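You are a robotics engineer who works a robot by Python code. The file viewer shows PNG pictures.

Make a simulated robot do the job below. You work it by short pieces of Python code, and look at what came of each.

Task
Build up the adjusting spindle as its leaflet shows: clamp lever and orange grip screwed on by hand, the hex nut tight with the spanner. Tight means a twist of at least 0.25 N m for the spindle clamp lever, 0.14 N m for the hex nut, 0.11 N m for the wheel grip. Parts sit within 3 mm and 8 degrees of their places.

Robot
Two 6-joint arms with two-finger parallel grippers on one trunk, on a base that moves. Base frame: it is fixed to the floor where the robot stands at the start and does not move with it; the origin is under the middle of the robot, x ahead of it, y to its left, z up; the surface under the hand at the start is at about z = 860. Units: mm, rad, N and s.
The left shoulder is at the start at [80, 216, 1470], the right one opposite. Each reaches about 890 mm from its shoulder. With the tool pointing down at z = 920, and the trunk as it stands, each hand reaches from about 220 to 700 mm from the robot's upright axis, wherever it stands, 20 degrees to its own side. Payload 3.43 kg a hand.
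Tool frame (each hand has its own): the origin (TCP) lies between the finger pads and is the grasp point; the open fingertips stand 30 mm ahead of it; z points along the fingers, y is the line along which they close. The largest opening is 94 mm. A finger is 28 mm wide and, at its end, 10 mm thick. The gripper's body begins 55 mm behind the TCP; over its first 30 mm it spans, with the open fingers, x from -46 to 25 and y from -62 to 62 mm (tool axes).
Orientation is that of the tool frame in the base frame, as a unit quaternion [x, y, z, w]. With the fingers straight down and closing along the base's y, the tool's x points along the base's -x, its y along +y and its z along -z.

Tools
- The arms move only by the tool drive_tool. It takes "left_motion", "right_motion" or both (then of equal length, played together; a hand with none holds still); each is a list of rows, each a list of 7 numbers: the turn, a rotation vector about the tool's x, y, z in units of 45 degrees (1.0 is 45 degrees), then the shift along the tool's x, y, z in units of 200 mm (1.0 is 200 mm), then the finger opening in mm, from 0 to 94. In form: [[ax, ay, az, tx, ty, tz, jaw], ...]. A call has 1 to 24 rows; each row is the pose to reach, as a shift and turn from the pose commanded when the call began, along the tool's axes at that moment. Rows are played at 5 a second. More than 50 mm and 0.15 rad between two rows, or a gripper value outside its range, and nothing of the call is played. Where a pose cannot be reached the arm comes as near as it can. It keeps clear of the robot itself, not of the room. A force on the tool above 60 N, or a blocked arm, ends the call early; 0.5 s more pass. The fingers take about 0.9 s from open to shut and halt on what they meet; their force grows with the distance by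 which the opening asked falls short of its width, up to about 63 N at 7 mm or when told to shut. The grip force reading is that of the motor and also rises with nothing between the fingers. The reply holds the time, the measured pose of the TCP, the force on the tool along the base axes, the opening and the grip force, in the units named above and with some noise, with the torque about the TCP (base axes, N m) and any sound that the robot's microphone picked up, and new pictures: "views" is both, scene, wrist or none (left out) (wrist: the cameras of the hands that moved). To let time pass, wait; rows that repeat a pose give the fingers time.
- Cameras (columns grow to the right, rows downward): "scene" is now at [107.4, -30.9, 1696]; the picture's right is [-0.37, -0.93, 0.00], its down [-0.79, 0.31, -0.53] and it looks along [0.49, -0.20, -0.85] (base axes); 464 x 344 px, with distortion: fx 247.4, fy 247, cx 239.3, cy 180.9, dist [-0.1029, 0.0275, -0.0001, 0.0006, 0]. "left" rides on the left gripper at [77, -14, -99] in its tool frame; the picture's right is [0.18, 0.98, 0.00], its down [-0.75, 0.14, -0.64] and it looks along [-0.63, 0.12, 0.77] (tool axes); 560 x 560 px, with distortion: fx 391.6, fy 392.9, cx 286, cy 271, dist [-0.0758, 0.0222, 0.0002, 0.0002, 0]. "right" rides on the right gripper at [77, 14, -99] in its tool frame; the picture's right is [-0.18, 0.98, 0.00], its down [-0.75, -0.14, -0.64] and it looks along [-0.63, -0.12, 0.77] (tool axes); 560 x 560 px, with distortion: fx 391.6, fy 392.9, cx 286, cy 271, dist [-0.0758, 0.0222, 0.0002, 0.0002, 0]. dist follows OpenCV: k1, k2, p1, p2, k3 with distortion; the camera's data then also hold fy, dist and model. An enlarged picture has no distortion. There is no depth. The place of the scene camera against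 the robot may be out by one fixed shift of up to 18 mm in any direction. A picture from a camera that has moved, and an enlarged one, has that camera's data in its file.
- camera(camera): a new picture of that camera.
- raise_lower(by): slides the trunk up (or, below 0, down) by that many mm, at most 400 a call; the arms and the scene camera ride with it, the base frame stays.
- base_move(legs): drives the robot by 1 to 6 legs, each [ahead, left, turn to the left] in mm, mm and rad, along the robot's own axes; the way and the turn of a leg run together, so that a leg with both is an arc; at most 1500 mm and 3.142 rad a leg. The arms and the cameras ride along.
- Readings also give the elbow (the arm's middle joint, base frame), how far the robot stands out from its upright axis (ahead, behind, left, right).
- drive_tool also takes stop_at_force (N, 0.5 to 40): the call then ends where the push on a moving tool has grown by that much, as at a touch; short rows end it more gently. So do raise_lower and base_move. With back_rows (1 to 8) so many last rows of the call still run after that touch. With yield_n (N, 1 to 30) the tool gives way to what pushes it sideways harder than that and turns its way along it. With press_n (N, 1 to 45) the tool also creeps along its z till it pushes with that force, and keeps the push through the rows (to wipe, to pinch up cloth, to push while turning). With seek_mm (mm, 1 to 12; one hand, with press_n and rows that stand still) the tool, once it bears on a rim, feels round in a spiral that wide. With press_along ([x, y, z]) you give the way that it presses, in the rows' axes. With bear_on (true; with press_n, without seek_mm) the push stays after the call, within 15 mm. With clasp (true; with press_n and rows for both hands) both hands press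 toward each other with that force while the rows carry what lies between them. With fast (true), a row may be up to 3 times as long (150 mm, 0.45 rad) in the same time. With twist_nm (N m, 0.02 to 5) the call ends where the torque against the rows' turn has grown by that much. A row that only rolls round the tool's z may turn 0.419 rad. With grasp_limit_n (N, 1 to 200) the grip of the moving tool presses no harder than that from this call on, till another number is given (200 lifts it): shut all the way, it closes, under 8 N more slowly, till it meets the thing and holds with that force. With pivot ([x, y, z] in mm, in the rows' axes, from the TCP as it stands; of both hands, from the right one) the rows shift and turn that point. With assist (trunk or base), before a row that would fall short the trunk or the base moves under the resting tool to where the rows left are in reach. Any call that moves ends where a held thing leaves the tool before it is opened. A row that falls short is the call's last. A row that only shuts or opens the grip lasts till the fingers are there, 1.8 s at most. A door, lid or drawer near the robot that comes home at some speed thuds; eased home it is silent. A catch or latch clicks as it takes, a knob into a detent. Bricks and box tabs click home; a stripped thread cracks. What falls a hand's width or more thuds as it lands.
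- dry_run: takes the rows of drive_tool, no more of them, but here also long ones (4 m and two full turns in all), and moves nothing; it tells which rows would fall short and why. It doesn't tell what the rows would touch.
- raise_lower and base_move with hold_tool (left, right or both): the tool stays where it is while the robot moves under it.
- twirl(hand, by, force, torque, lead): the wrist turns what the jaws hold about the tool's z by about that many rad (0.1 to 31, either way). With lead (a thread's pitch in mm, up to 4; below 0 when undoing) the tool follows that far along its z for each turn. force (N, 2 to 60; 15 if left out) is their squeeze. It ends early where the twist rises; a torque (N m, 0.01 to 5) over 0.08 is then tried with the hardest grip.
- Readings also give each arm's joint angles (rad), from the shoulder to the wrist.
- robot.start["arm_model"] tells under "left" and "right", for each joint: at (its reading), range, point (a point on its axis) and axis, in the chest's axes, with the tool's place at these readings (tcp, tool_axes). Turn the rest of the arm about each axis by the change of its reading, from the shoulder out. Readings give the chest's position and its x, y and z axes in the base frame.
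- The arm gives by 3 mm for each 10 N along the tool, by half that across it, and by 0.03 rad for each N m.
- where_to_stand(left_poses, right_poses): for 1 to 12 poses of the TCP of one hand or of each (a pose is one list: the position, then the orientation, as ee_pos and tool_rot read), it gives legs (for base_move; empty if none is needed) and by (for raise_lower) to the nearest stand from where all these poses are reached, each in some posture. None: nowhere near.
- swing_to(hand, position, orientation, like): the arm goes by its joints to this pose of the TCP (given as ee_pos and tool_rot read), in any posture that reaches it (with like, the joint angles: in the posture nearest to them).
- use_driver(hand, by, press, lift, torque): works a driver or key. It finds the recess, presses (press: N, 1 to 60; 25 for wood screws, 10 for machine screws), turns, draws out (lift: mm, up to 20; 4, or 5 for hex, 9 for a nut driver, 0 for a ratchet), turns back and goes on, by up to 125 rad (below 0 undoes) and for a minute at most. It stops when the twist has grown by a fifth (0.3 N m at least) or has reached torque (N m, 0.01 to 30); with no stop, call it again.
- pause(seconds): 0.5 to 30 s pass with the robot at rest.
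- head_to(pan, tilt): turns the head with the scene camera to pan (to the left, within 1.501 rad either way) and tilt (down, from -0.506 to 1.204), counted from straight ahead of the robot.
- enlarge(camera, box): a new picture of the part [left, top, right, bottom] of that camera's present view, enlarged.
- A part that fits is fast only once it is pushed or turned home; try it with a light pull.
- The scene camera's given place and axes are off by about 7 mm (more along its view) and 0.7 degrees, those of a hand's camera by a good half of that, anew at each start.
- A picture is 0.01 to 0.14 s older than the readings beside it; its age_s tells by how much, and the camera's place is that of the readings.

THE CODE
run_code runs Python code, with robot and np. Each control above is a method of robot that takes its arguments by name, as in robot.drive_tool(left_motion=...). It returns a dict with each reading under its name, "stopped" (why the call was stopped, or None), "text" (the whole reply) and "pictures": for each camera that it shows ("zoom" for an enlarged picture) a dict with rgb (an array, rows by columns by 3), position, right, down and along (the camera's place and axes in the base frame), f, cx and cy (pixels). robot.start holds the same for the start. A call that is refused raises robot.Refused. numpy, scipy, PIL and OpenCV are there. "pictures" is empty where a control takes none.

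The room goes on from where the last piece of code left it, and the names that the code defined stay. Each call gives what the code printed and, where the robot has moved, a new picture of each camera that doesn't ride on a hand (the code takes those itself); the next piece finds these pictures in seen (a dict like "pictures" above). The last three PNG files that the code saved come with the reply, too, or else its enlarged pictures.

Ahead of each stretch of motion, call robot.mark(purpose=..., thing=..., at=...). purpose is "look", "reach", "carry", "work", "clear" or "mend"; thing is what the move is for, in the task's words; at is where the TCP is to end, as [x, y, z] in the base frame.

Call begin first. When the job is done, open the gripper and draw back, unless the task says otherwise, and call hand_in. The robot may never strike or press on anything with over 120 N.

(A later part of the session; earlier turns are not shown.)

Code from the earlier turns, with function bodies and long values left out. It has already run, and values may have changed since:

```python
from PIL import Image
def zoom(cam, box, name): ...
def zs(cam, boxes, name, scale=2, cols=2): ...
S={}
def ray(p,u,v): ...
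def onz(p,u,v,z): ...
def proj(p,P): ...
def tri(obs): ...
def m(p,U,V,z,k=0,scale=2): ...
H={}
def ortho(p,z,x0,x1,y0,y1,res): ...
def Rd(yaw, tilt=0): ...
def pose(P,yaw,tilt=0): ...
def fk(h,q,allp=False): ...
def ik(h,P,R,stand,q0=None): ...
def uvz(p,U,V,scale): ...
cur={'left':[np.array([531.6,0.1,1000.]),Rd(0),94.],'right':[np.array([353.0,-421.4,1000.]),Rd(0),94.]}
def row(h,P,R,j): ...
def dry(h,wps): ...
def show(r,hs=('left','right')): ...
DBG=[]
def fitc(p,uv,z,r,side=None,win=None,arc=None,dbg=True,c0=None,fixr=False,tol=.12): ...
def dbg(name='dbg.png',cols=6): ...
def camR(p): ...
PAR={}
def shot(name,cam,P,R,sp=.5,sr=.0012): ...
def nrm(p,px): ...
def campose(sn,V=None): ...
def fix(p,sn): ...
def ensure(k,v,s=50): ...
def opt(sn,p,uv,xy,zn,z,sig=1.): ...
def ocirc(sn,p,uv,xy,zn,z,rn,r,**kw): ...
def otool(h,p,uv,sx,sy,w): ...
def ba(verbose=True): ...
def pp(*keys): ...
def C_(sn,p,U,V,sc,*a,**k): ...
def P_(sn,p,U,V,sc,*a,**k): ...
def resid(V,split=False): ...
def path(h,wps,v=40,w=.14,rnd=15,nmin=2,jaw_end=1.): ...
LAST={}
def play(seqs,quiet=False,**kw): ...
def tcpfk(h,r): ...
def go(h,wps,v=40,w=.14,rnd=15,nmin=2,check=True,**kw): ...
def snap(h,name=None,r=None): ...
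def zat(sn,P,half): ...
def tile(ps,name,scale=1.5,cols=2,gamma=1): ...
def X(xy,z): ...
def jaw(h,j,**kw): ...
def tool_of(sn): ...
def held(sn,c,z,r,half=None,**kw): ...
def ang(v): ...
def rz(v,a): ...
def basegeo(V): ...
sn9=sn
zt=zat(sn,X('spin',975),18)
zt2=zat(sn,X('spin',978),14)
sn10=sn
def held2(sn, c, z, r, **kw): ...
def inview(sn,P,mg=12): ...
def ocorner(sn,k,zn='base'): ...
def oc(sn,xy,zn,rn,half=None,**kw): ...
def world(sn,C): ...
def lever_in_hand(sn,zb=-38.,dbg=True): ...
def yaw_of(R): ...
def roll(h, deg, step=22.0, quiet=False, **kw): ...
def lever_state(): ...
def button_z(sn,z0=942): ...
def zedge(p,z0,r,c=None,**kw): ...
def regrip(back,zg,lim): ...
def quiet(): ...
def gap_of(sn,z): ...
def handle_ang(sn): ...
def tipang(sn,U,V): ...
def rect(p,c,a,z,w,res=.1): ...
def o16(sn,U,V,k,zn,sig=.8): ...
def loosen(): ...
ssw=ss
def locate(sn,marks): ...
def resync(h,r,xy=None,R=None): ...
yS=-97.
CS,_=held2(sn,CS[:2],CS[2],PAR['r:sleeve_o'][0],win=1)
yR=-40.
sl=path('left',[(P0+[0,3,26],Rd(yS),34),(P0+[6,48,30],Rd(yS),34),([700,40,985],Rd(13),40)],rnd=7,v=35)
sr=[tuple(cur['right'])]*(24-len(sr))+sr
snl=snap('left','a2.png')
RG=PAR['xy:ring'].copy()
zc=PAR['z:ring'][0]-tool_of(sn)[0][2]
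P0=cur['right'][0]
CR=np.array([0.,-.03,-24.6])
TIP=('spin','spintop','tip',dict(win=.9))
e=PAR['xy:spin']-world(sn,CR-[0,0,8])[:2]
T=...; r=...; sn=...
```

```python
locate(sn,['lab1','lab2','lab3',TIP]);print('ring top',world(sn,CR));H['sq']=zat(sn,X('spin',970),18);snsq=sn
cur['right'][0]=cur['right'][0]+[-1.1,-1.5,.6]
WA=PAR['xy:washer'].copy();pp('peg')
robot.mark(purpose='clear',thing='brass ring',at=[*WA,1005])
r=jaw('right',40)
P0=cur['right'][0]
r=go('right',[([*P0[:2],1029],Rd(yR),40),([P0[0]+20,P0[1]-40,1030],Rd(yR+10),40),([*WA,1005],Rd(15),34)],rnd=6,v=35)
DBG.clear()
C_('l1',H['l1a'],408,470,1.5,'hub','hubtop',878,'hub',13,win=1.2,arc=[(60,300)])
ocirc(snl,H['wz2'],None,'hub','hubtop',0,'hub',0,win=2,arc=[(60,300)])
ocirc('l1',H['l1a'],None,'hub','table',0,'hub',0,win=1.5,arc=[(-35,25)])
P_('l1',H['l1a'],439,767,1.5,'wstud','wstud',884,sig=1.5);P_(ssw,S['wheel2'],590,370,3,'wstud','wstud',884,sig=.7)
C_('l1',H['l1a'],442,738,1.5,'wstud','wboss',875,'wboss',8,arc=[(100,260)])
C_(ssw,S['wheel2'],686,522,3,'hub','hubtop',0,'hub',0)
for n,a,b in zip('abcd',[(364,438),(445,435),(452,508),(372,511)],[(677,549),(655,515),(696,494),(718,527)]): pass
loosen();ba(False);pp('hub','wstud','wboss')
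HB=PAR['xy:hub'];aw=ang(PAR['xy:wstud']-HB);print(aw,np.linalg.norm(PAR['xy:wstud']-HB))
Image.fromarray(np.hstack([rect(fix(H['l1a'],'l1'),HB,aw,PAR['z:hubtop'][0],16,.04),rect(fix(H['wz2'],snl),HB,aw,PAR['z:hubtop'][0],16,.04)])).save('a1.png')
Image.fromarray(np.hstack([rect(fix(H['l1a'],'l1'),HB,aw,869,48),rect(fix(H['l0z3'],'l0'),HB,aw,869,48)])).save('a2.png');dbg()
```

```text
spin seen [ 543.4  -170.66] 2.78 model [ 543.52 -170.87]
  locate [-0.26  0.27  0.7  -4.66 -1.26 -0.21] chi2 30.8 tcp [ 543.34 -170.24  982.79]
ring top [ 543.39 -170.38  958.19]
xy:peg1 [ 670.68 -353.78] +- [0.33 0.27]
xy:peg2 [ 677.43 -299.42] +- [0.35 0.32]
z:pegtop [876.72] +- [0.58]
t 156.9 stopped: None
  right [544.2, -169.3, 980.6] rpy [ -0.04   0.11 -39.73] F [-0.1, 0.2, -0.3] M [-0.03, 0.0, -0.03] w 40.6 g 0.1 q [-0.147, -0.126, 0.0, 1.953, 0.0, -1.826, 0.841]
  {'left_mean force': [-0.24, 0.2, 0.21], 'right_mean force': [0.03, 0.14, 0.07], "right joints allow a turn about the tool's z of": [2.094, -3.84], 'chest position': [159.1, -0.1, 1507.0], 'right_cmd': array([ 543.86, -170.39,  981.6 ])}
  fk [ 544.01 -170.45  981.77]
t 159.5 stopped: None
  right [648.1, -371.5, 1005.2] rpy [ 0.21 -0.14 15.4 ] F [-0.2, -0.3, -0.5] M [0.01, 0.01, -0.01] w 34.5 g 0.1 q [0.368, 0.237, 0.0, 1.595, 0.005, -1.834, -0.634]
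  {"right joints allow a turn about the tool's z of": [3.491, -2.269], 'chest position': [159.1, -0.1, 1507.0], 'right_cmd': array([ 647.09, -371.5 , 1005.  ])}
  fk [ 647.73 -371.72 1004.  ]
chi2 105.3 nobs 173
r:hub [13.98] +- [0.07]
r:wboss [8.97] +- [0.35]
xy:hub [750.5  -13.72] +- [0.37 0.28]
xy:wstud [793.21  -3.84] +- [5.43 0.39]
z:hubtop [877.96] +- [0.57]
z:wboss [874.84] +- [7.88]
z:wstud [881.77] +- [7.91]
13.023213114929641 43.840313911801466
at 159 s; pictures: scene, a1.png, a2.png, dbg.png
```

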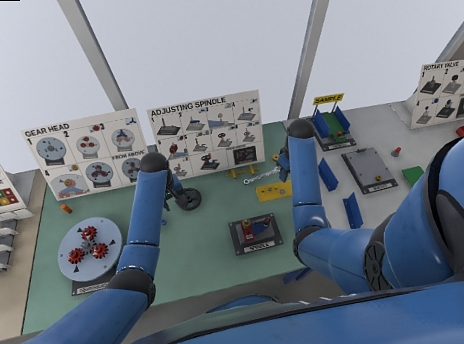

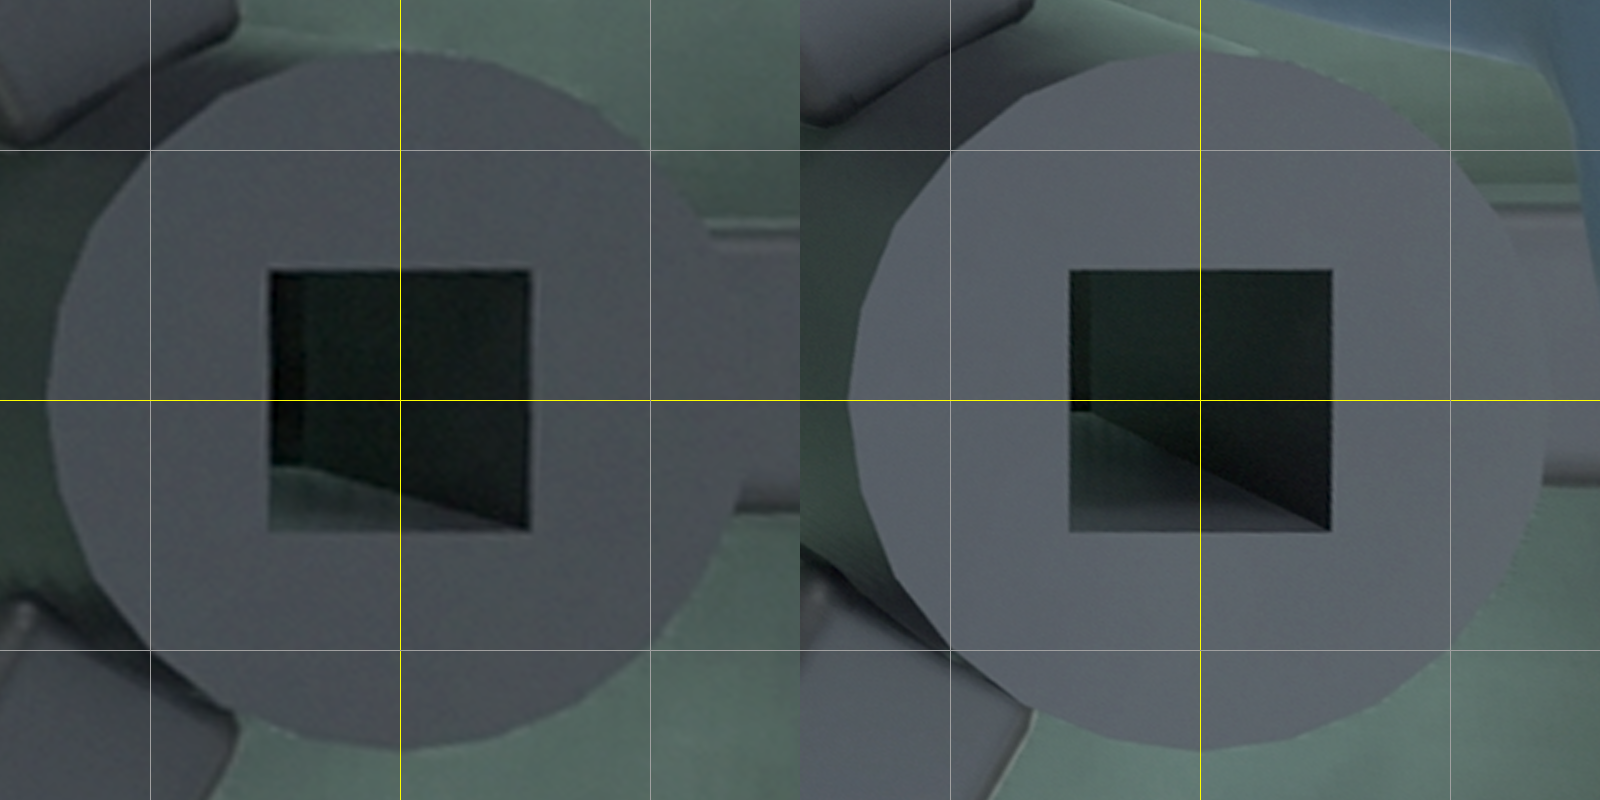

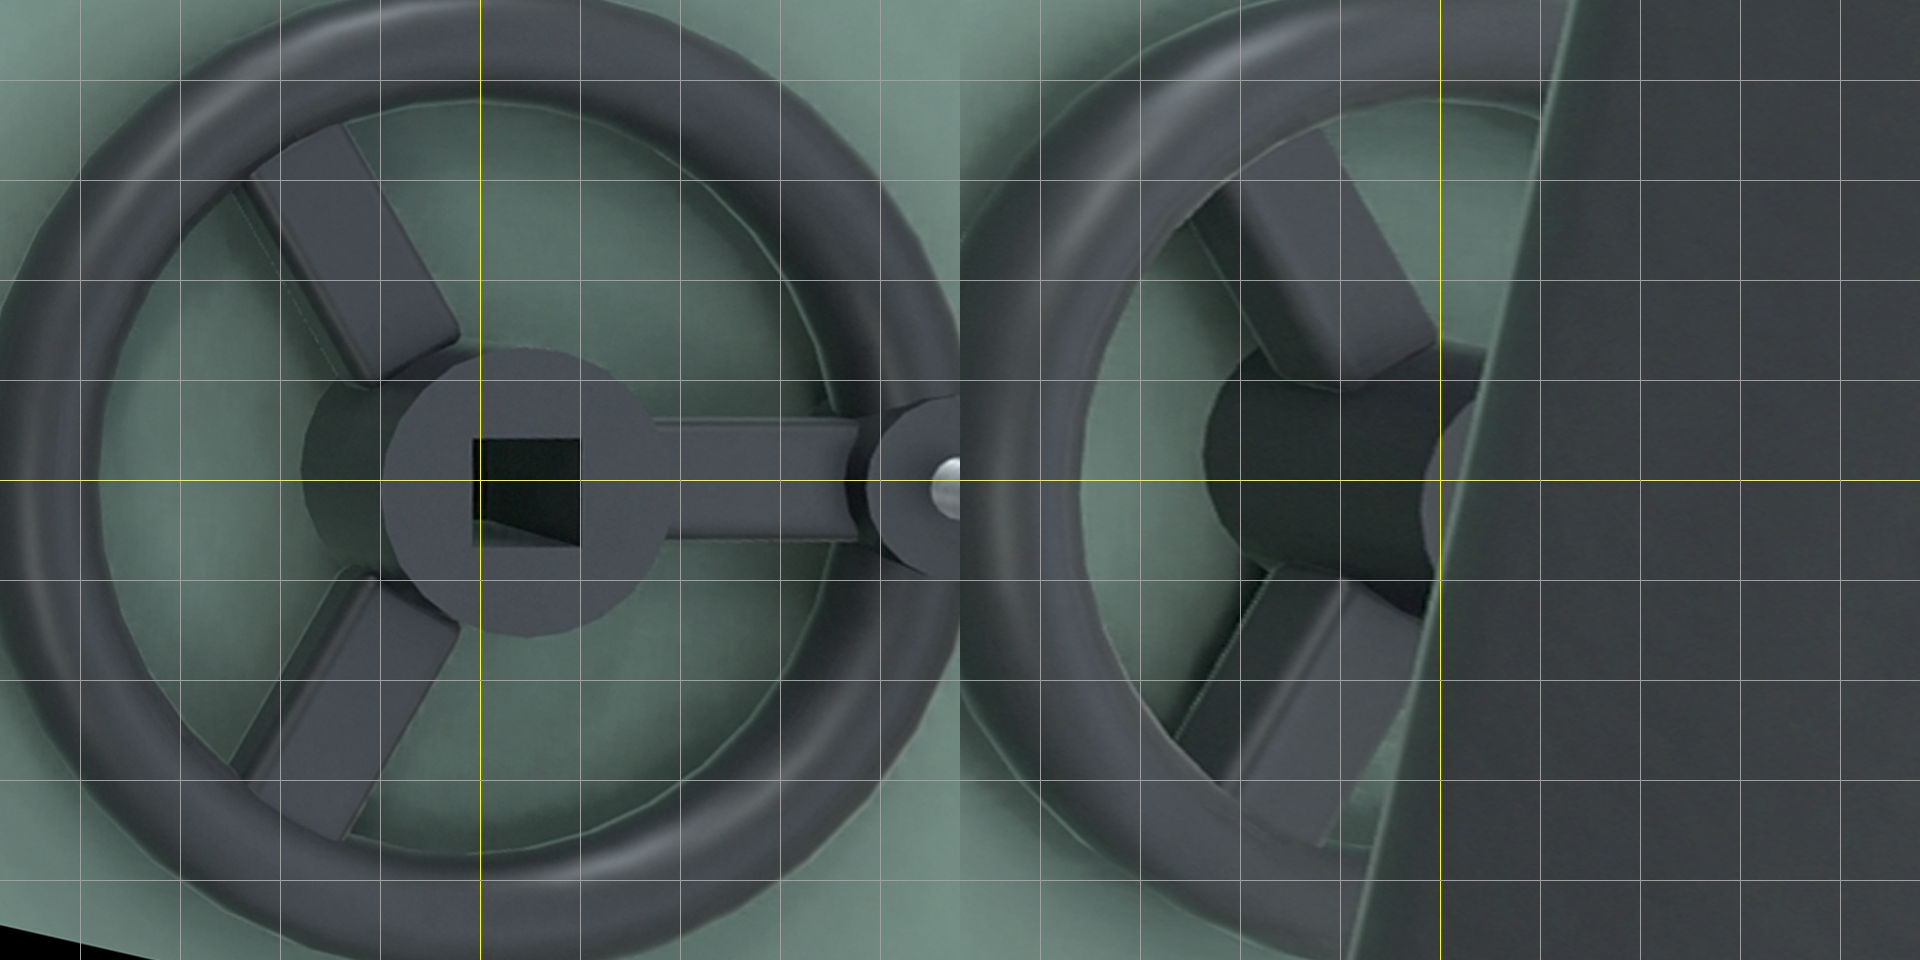

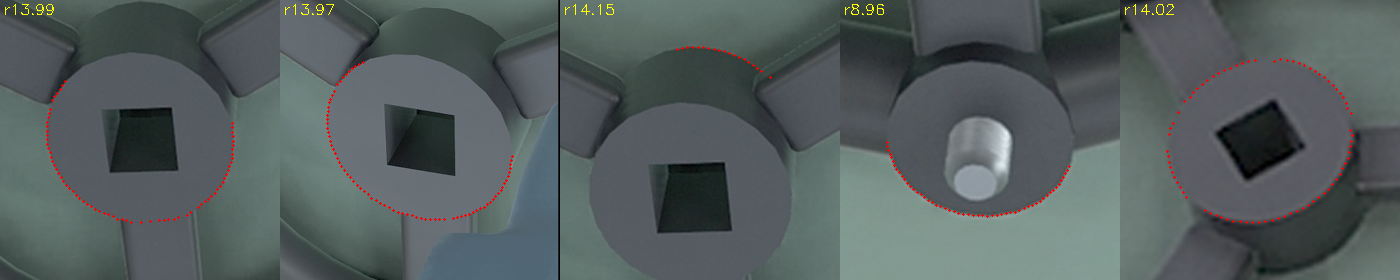

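```python
for dz in (0,-30,-40,-50):
    st=(159.3,-.6,.0014,1506+dz);print(dz)
    for P,y in (([*HB,902],13),([543.5,-170.9,1042],-97.5),([600,-125,1044],-70)):
        q,e=ik('left',P,Rd(y),st);print('  ',q,round(e,1),dry('left',[(np.array(P)-[0,0,dz],Rd(y))])[:90])
Image.fromarray(np.hstack([rect(fix(zt,sn9),PAR['xy:spin'],-7.55,975.2,10,.025),rect(fix(zt2,sn10),PAR['xy:spin'],-7.55,975.2,10,.025)])).save('a1.png')
```

```text
0
   [-0.42  0.85  0.    0.22  0.   -1.06  0.65] 3.7 left hand would fall short: row 1 (row 1: the arm is stretched; short by 4.0 mm and 0.0 ra
   [-0.9   0.41  0.    1.46  0.   -1.87 -0.8 ] 0.0 every row is in reach
   [-0.76  0.42  0.    1.45  0.   -1.87 -0.47] 0.0 every row is in reach
-30
   [-0.42  0.71  0.    0.6   0.   -1.31  0.65] 0.0 every row is in reach
   [-0.9   0.43  0.    1.53  0.   -1.96 -0.8 ] 0.0 every row is in reach
   [-0.76  0.44  0.    1.51  0.   -1.96 -0.47] 0.0 every row is in reach
-40
   [-0.42  0.68  0.    0.68  0.   -1.36  0.65] 0.0 every row is in reach
   [-0.9   0.43  0.    1.55  0.   -1.98 -0.8 ] 0.0 every row is in reach
   [-0.76  0.45  0.    1.53  0.   -1.98 -0.47] 0.0 every row is in reach
-50
   [-0.42  0.67  0.    0.74  0.   -1.41  0.65] 0.0 every row is in reach
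   [-0.9   0.44  0.    1.57  0.   -2.01 -0.8 ] 1.4 every row is in reach
   [-0.76  0.46  0.    1.55  0.   -2.01 -0.47] 0.9 every row is in reach
at 159 s; pictures: scene, a1.png
```

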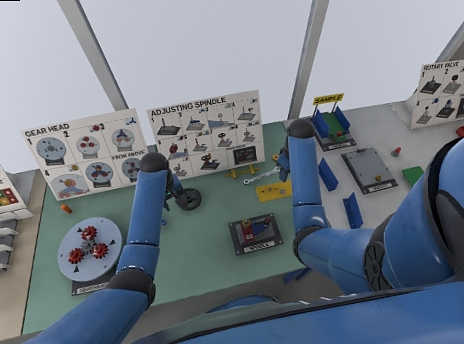

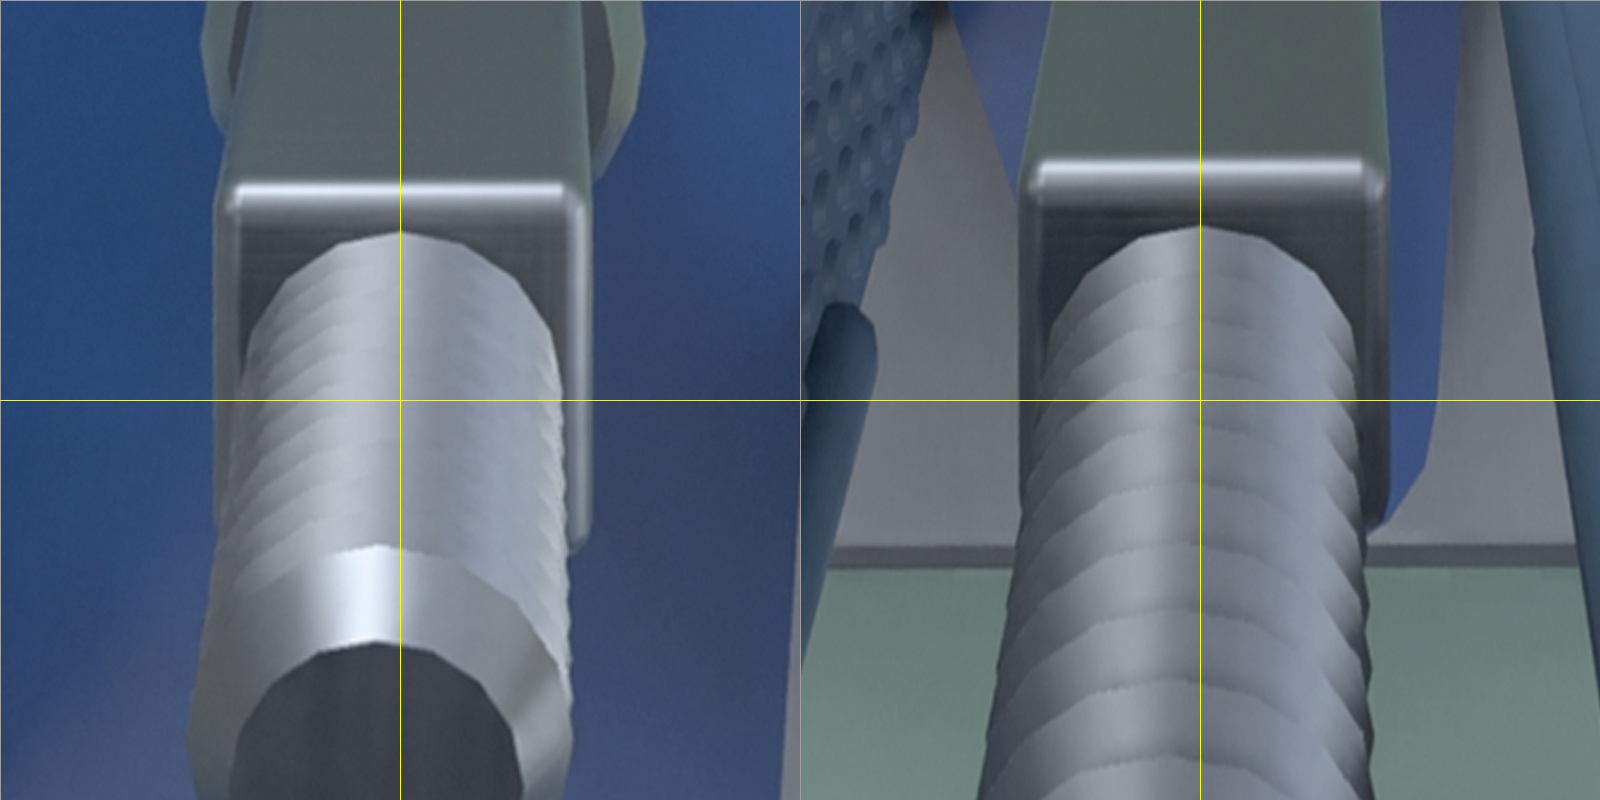

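```python
def trunk(by):
    r=robot.raise_lower(by=by);LAST['r']=r
    for h in cur: cur[h][0]=cur[h][0]+[0,0,by]
    show(r,());print(r['trunk travel left (down, up)'],[tcpfk(h,r)[0]-cur[h][0] for h in cur]);return r
HB=PAR['xy:hub'].copy()
robot.mark(purpose='reach',thing='hand wheel',at=[*HB,903])
trunk(-25)
r=go('left',[([*HB,925],Rd(aw),42)],v=25)
sn=snap('left','a1.png');oc(sn,'hub','hubtop','hub',win=2,arc=[(60,300)]);z=zat(sn,X('wstud',878),14);z2=zat(sn,X('hub',872),30);tile([z,z2],'a2.png',gamma=.6);dbg()
```

```text
t 160.5 stopped: None
  {'chest position': [159.9, -0.4, 1483.5]}
[-813.0, 27.0] [array([-0.75, -0.01, -1.19]), array([ 0.83, -0.29, -1.  ])]
t 162.0 stopped: None
  left [750.0, -13.3, 925.3] rpy [ 0.01  0.11 13.21] F [-0.2, 0.6, 0.5] M [0.0, 0.02, 0.01] w 42.6 g 0.1 q [-0.422, 0.674, 0.0, 0.721, 0.0, -1.396, 0.649]
  {"left joints allow a turn about the tool's z of": [3.665, -2.269], 'chest position': [160.2, -0.6, 1483.5], 'left_cmd': array([750.5 , -13.72, 925.  ])}
  fk [751.01 -13.9  924.24]
   hub seen [750.99 -14.66] 13.89 model [750.5  -13.72]
at 162 s; pictures: scene, a1.png, a2.png, dbg.png
```

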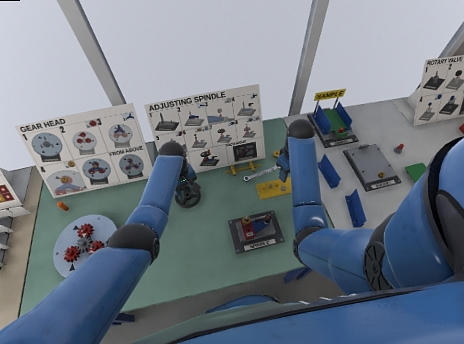

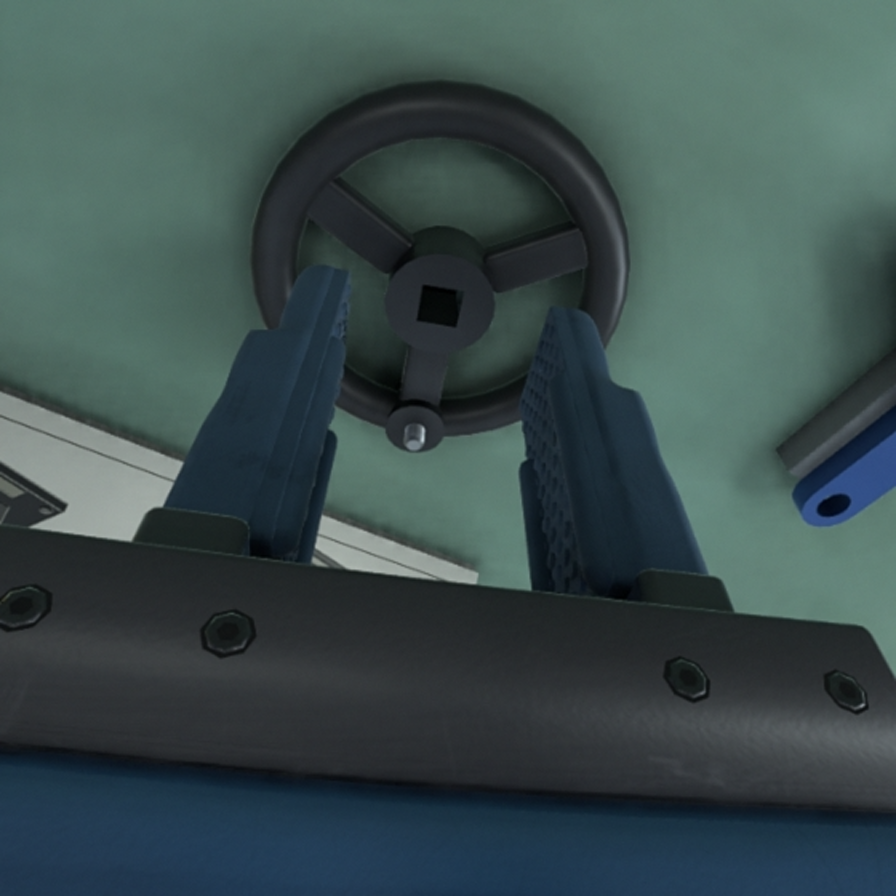

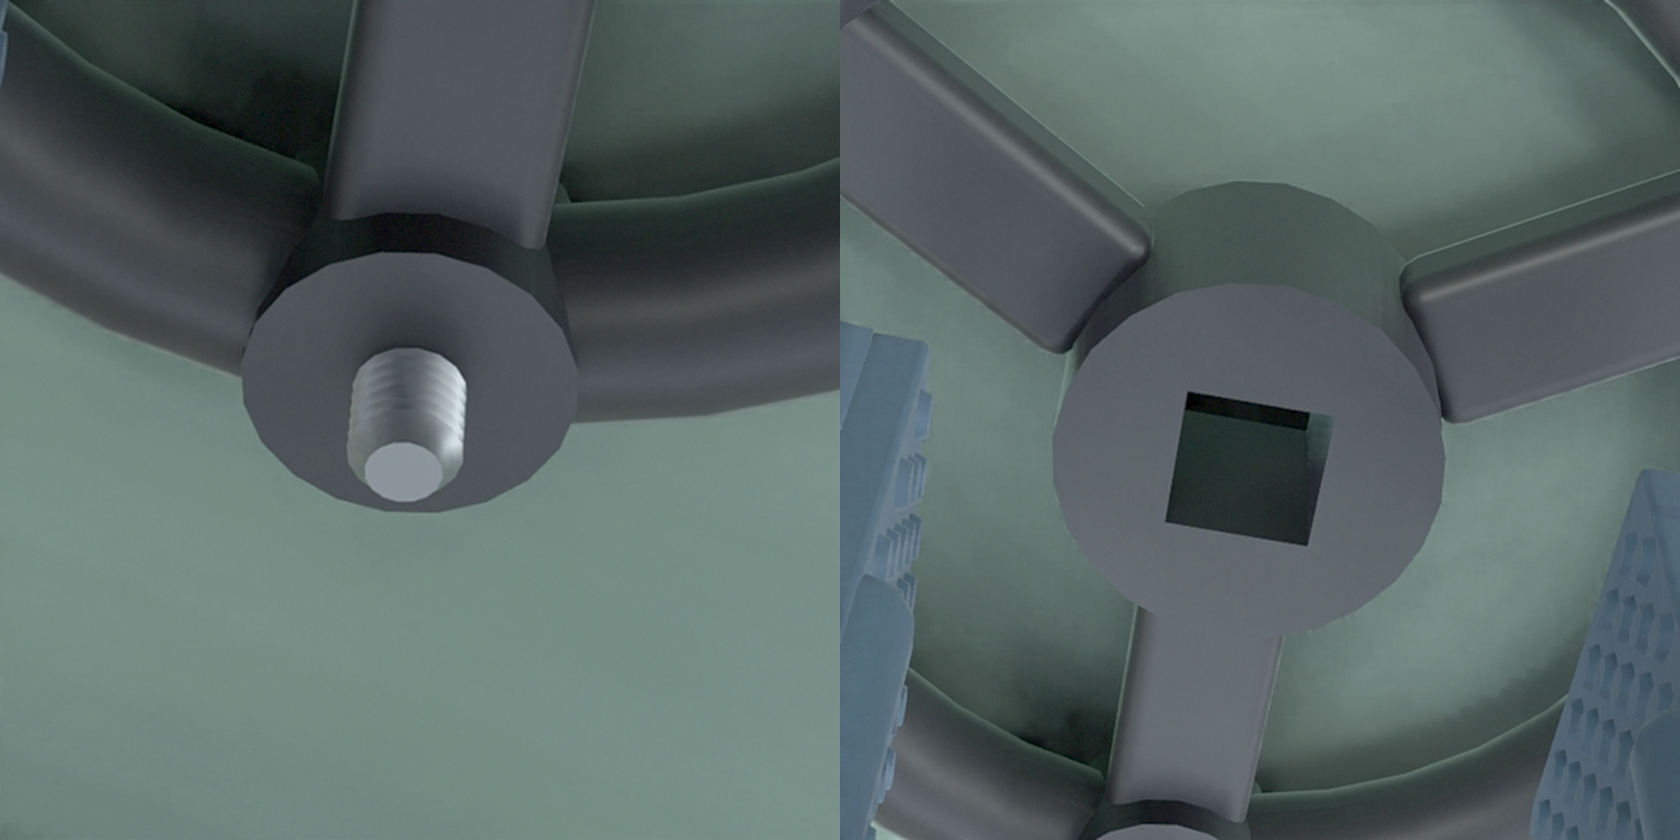

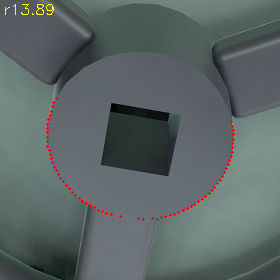

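```python
C_(sn,z,403,471,1.5,'wstud','wstud',0,'wtip',2.);C_(sn,z,410,380,1.5,'wstud','wboss',0,'wboss',0);loosen();ba(False);pp('hub','wstud','wboss','s:'+sn)
HB=PAR['xy:hub'].copy();off=cur['left'][0]-tool_of(sn)[0];print(off)
r=go('left',[(np.r_[HB+off[:2]*.7,902.6+off[2]],Rd(aw),38)],v=10)
sn=snap('left');oc(sn,'hub','hubtop','hub',win=2,arc=[(60,300)]);oc(sn,'wstud','wstud','wtip',win=.9);loosen();ba(False);zc=PAR['z:hubtop'][0]-tool_of(sn)[0][2];print(tool_of(sn)[0],zc);dbg()
```

```text
chi2 109.5 nobs 176
r:hub [13.96] +- [0.06]
r:wboss [8.97] +- [0.06]
s:l59 [-0.49  0.65  0.33  0.55  0.08 -0.26] +- [0.33 0.29 0.39 1.94 1.92 1.92]
xy:hub [750.63 -13.89] +- [0.34 0.25]
xy:wstud [793.4   -4.01] +- [0.63 0.31]
z:hubtop [877.93] +- [0.55]
z:wboss [874.66] +- [0.87]
z:wstud [881.62] +- [0.84]
[-0.02 -0.47  0.43]
t 163.2 stopped: None
  left [749.4, -15.0, 903.7] rpy [ 0.01  0.11 13.21] F [1.0, 0.1, -0.9] M [0.01, 0.0, 0.02] w 39.9 g 0.1 q [-0.422, 0.721, 0.0, 0.562, 0.0, -1.285, 0.649]
  {"left joints allow a turn about the tool's z of": [3.665, -2.269], 'chest position': [160.2, -0.6, 1483.5], 'left_cmd': array([750.62, -14.22, 903.03])}
  fk [750.58 -13.71 902.86]
   hub seen [751.15 -14.05] 13.94 model [750.63 -13.89]
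   wstud seen [793.9   -4.13] 2.02 model [793.4   -4.01]
chi2 110.5 nobs 178
[750.19 -13.58 902.86] -24.897934915056
at 163 s; pictures: scene, dbg.png
```

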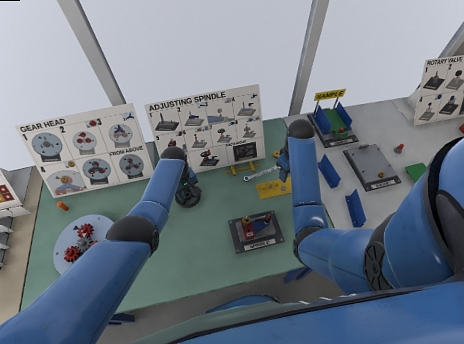

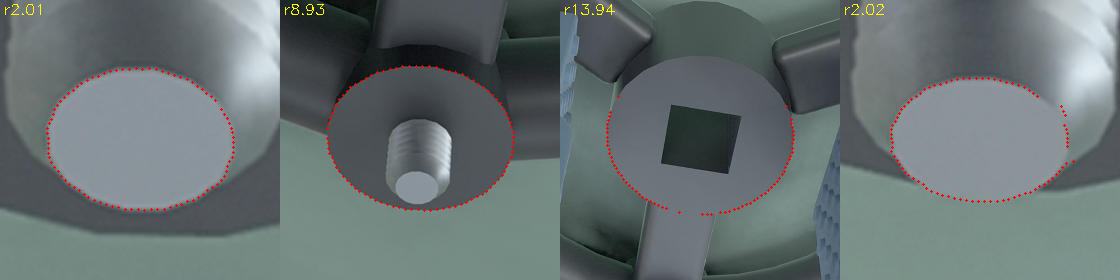

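```python
r=jaw('left',0,grasp_limit_n=40)
def wheel_in_hand(sn,c=[.3,0],s=[44.3,0],dbg=True):
    c,rc=held(sn,c,zc,13.96,win=1.5,arc=[(60,300)],dbg=dbg);s,rs=held(sn,s,zc+3.7,2.,win=1.4,dbg=dbg);print('hub',c,round(rc,2),'stud',s,round(rs,2),'dist',round(np.linalg.norm(s-c),2));return c,s
sn=snap('left');c0,s0=wheel_in_hand(sn)
yW=-97.55-ang(s0-c0);T=PAR['xy:spin']-rz(c0,yW)
robot.mark(purpose='carry',thing='hand wheel',at=[*T,1001])
P0=cur['left'][0]
r=go('left',[(P0+[-3,-2,25],Rd(aw),0)],v=14)
sn=snap('left');c1,s1=wheel_in_hand(sn,c0,s0)
if np.linalg.norm(s1-s0)<1 and np.linalg.norm(c1-c0)<.7:
    r=go('left',[([715,-42,1010],Rd(aw-25),0),([625,-108,1041],Rd(-62),0),([*T,1040],Rd(yW),0)],rnd=14,v=26,w=.13)
    sn=snap('left','a1.png');c1,s1=wheel_in_hand(sn,c1,s1)
dbg()
```

```text
t 164.4 stopped: None
  left [749.1, -14.8, 903.5] rpy [ 0.01  0.11 13.09] F [-0.7, -0.6, 1.1] M [0.0, -0.01, -0.01] w 26.5 g 36.2 q [-0.422, 0.721, 0.0, 0.56, 0.0, -1.283, 0.649]
  {'left_mean force': [0.2, -0.13, 0.36], 'right_mean force': [-0.16, -0.01, -0.22], "left joints allow a turn about the tool's z of": [3.665, -2.269], 'chest position': [160.0, -0.5, 1483.5], 'left_cmd': array([750.62, -14.22, 903.03])}
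  fk [750.35 -13.61 902.28]
hub [-0.41 -0.1 ] 13.89 stud [43.38 -0.16] 2.02 dist 43.79
t 165.7 stopped: None
  left [747.1, -14.8, 928.0] rpy [ 0.01  0.11 13.09] F [0.3, 0.4, -1.0] M [0.0, 0.01, 0.0] w 26.5 g 35.5 q [-0.429, 0.656, 0.0, 0.764, 0.0, -1.422, 0.654]
  {"left joints allow a turn about the tool's z of": [3.665, -2.269], 'chest position': [159.2, -0.6, 1481.8], 'left_cmd': array([747.62, -16.22, 928.03])}
  fk [746.91 -16.36 927.38]
hub [-0.59 -0.2 ] 14.03 stud [43.37 -0.16] 2.02 dist 43.96
t 169.5 stopped: None
  left [542.0, -170.5, 1041.2] rpy [ -0.01   0.16 -97.13] F [-0.6, 0.2, -0.5] M [0.01, 0.0, -0.01] w 26.5 g 35.7 q [-0.908, 0.421, 0.0, 1.515, -0.002, -1.939, -0.791]
  {"left joints allow a turn about the tool's z of": [2.094, -3.665], 'chest position': [158.8, -0.5, 1481.8], 'left_cmd': array([ 543.6 , -171.31, 1040.  ])}
  fk [ 541.88 -171.27 1039.5 ]
hub [-0.4  -0.12] 13.88 stud [43.39 -0.18] 2.02 dist 43.79
at 169 s; pictures: scene, a1.png, dbg.png
```

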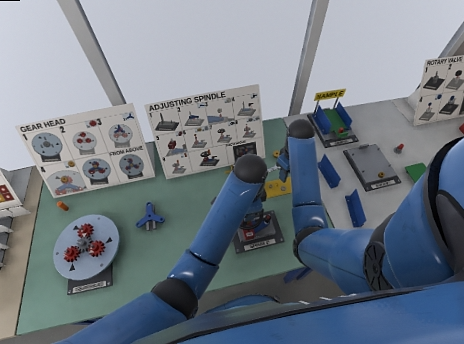

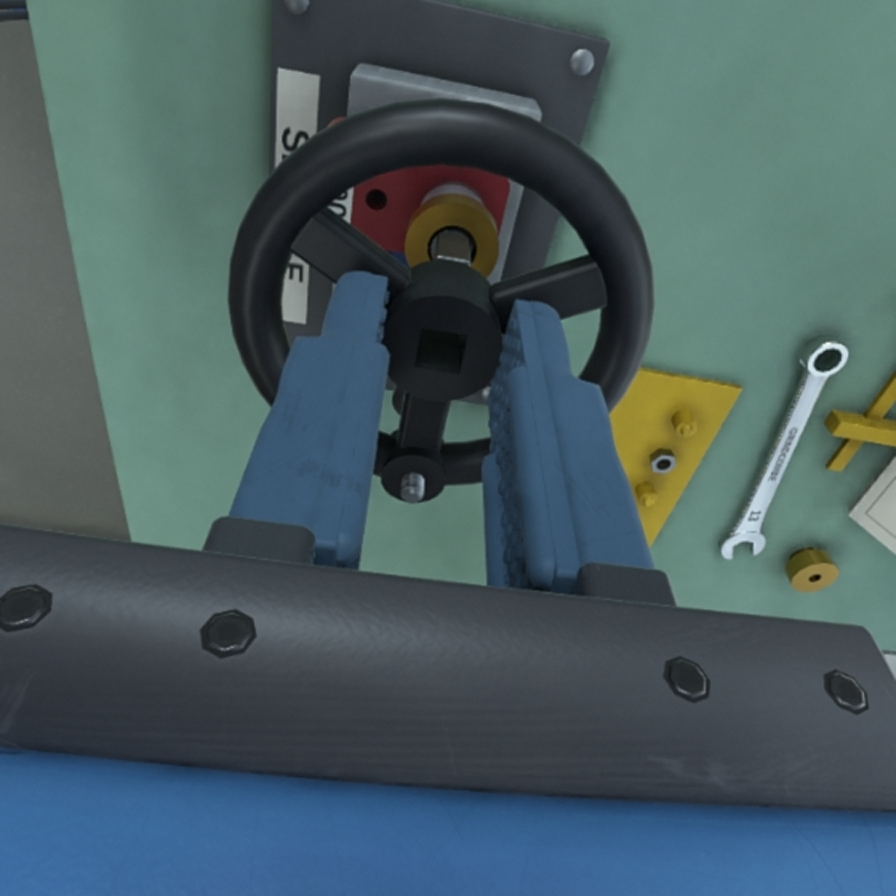

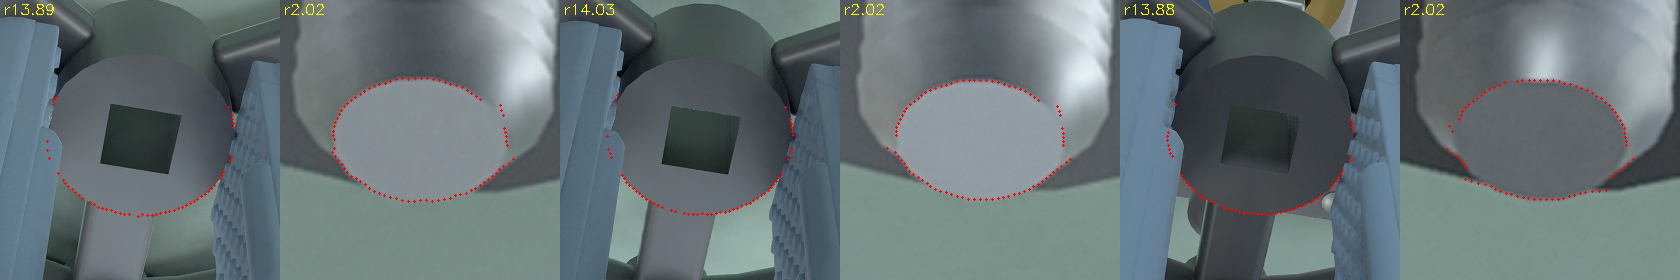

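```python
NUT=('nut','nut','nut_i',dict(win=1.5))
locate(sn,['lab1','lab4',NUT]);CW=np.array([-.45,-.12,zc-18]);e=PAR['xy:spin']-world(sn,CW)[:2];print('err',e,world(sn,CW))
T=cur['left'][0][:2]+e-[.9,0]
r=go('left',[([*T,1035],Rd(yW-.2),0),([*T,1020],Rd(yW-.2),0)],v=6,rnd=1,stop_at_force=4)
sn=snap('left');locate(sn,['lab1','lab4',NUT]);e=PAR['xy:spin']-world(sn,CW)[:2];print('err',e,world(sn,CW));wheel_in_hand(sn,c1,s1,False);dbg()
```

```text
nut seen [ 675.02 -329.35] 4.27 model [ 673.98 -328.49]
  locate [-0.36  0.44 -0.28  1.01  0.77 -1.68] chi2 2.3 tcp [ 541.52 -170.84 1039.22]
err [ 2.13 -0.71] [ 541.42 -170.19  996.33]
t 171.4 stopped: None
  left [543.9, -173.1, 1019.7] rpy [ -0.02   0.32 -97.7 ] F [1.0, 1.3, -1.7] M [0.07, -0.02, -0.01] w 26.5 g 35.4 q [-0.908, 0.415, 0.0, 1.457, -0.002, -1.878, -0.799]
  {"left joints allow a turn about the tool's z of": [2.094, -3.665], 'chest position': [159.0, -0.4, 1481.8], 'left_cmd': array([ 544.83, -172.01, 1020.  ])}
  fk [ 543.06 -172.76 1018.43]
   nut seen [ 673.34 -327.85] 4.25 model [ 673.98 -328.49]
  locate [ 0.17  0.08  0.42 -0.62 -0.91 -0.14] chi2 1.0 tcp [ 543.23 -172.68 1018.86]
err [0.42 1.1 ] [ 543.13 -172.    975.96]
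hub [-0.42 -0.1 ] 13.88 stud [43.38 -0.19] 2.02 dist 43.8
at 171 s; pictures: scene, dbg.png
```

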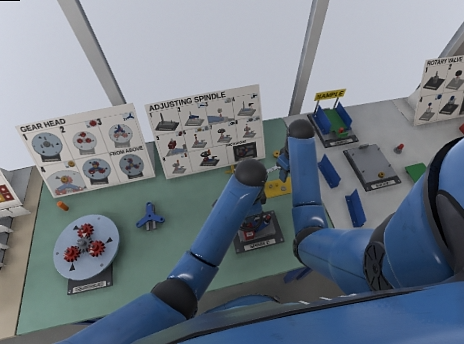

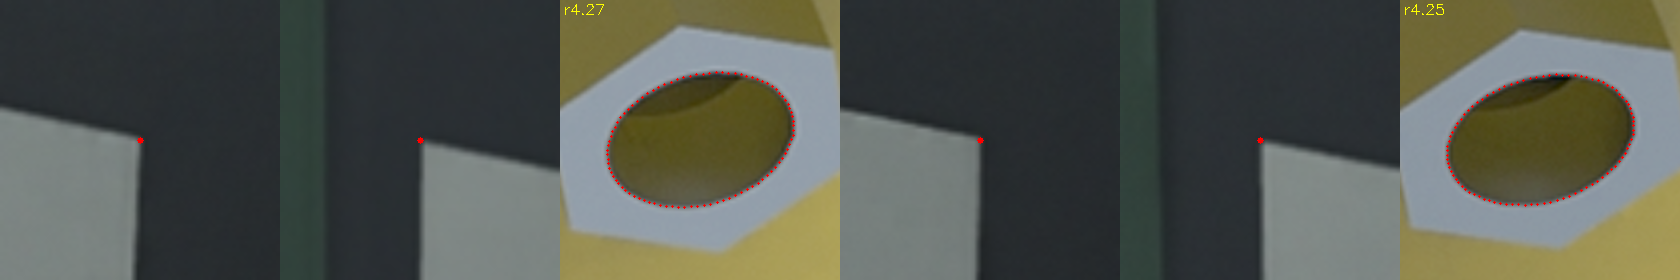

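```python
T=T+[.4,1.2];Rw=cur['left'][1]
seq=[(np.r_[T,z],Rw,0) for z in (1020,1019.4,1018.2,1016.5,1014,1010.5,1007,1004,1002,1001)]
r=play({'left':seq},stop_at_force=4)
sn=snap('left','a1.png');locate(sn,['lab1','lab4',NUT]);e=PAR['xy:spin']-world(sn,CW)[:2];print('err',e,world(sn,CW));wheel_in_hand(sn,c1,s1,False);DBG.clear()
```

```text
t 173.8 stopped: None
  left [543.4, -171.4, 1002.8] rpy [ -0.1    0.24 -97.7 ] F [-0.7, 0.0, -0.3] M [0.0, 0.03, 0.0] w 26.4 g 35.8 q [-0.904, 0.405, 0.0, 1.419, 0.0, -1.827, -0.803]
  {"left joints allow a turn about the tool's z of": [2.094, -3.665], 'chest position': [158.8, -0.7, 1481.8], 'left_cmd': array([ 545.23, -170.81, 1001.  ])}
  fk [ 544.24 -171.7  1001.49]
   nut seen [ 674.53 -329.83] 4.28 model [ 673.98 -328.49]
  locate [-0.32  0.7  -0.05  1.35  0.82  0.58] chi2 2.6 tcp [ 543.92 -171.01 1001.44]
err [-0.21 -0.5 ] [ 543.76 -170.39  958.55]
hub [-0.07 -0.03] 13.6 stud [43.36 -0.14] 2.02 dist 43.43
at 174 s; pictures: scene, a1.png
```

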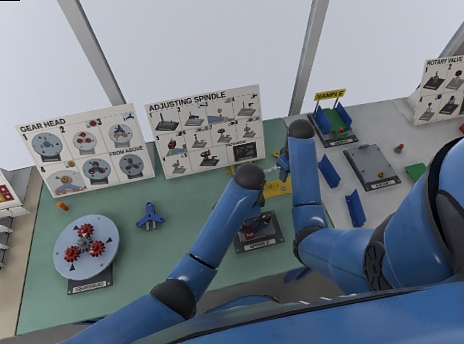

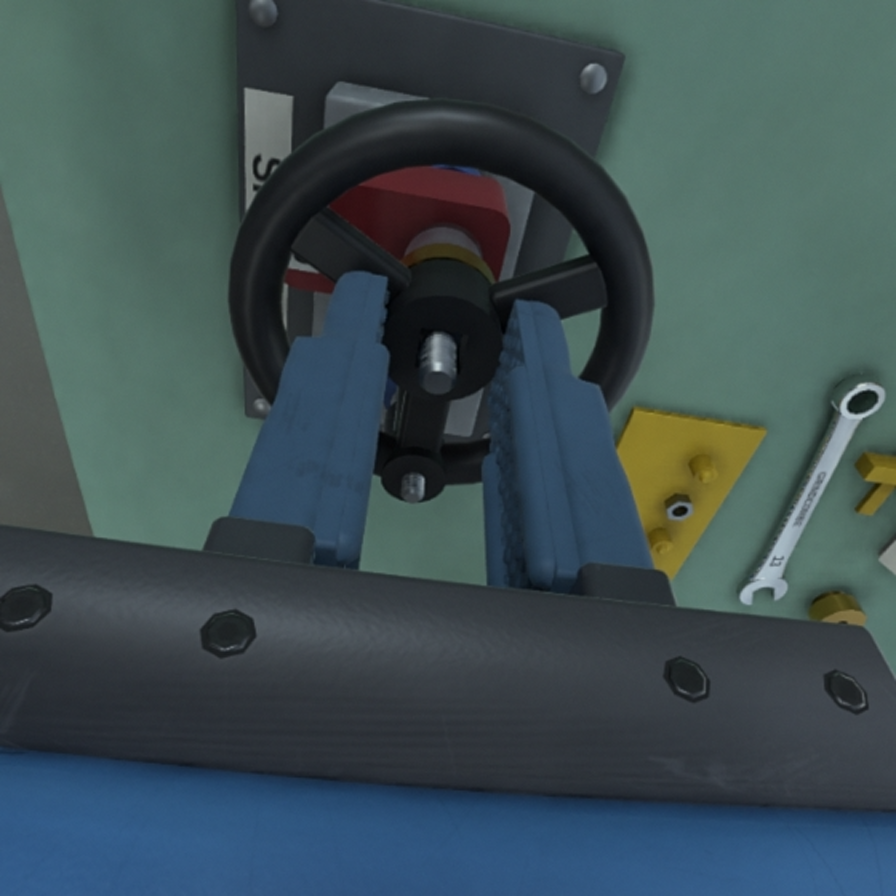

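```python
snsp2=sn;H['sp6'],H['sp7']=zs('left',[[505,222,560,277],[450,340,505,395]],'a2.png',scale=1.5)
robot.mark(purpose='clear',thing='hand wheel',at=[590,120,1020])
r=jaw('left',40)
P0=cur['left'][0]
r=go('left',[(P0+[0,0,30],Rw,40),(P0+[6,50,34],Rd(-88),40),([620,140,1005],Rd(0),40)],rnd=6,v=35)
robot.mark(purpose='reach',thing='washer',at=[*WA,894])
trunk(26)
ss=snap('scene');zb=zat(ss,X('spin',950)+[0,-20,0],60);tile([zb],'a1.png',scale=2.5,gamma=.7)
r=go('right',[([*WA,908],Rd(15),34)],v=25)
sn=snap('right','a3.png');locate(sn,[('washer','washer','washer_o'),('washer','washer','washer_i')]);DBG.clear()
```

```text
t 174.8 stopped: None
  left [543.7, -171.6, 1002.5] rpy [ -0.1    0.24 -97.7 ] F [0.1, 0.5, 0.1] M [-0.03, 0.0, -0.01] w 39.8 g 0.1 q [-0.904, 0.405, 0.0, 1.417, 0.0, -1.827, -0.803]
  {'left_mean force': [-0.11, 0.12, -0.43], 'right_mean force': [0.05, 0.3, -0.1], "left joints allow a turn about the tool's z of": [2.094, -3.665], 'chest position': [158.8, -0.6, 1481.8], 'left_cmd': array([ 545.23, -170.81, 1001.  ])}
  fk [ 544.04 -171.45 1000.86]
t 178.4 stopped: None
  left [618.8, 140.6, 1006.0] rpy [-0.11 -0.11 -0.11] F [0.9, -0.1, 0.0] M [0.02, -0.02, 0.03] w 39.8 g 0.0 q [-0.195, 0.115, 0.0, 1.84, 0.002, -1.953, 0.192]
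  {"left joints allow a turn about the tool's z of": [3.142, -2.793], 'chest position': [158.8, -0.6, 1481.8], 'left_cmd': array([ 620.,  140., 1005.])}
  fk [ 618.61  140.37 1005.21]
t 179.4 stopped: None
  {'chest position': [159.4, -0.4, 1507.7]}
[-839.0, 1.0] [array([-1.61,  0.8 ,  0.52]), array([ 0.83, -0.29, -1.  ])]
t 181.1 stopped: None
  right [649.2, -371.0, 908.1] rpy [ 0.21 -0.14 15.4 ] F [0.0, 0.4, 0.5] M [-0.01, -0.02, -0.02] w 34.5 g 0.1 q [0.365, 0.243, 0.0, 1.283, 0.005, -1.525, -0.632]
  {"right joints allow a turn about the tool's z of": [3.491, -2.269], 'chest position': [159.2, -0.4, 1507.7], 'right_cmd': array([ 647.09, -371.5 ,  908.  ])}
  fk [ 650.02 -371.14  908.27]
   washer seen [ 646.68 -371.54] 11.0 model [ 647.1  -371.56]
   washer seen [ 646.65 -371.56] 4.29 model [ 647.1  -371.56]
  locate [ 0.22 -0.01  0.36 -0.01 -0.18  0.  ] chi2 1.0 tcp [ 650.24 -371.16  908.63]
at 181 s; pictures: scene, a2.png, a1.png, a3.png
```

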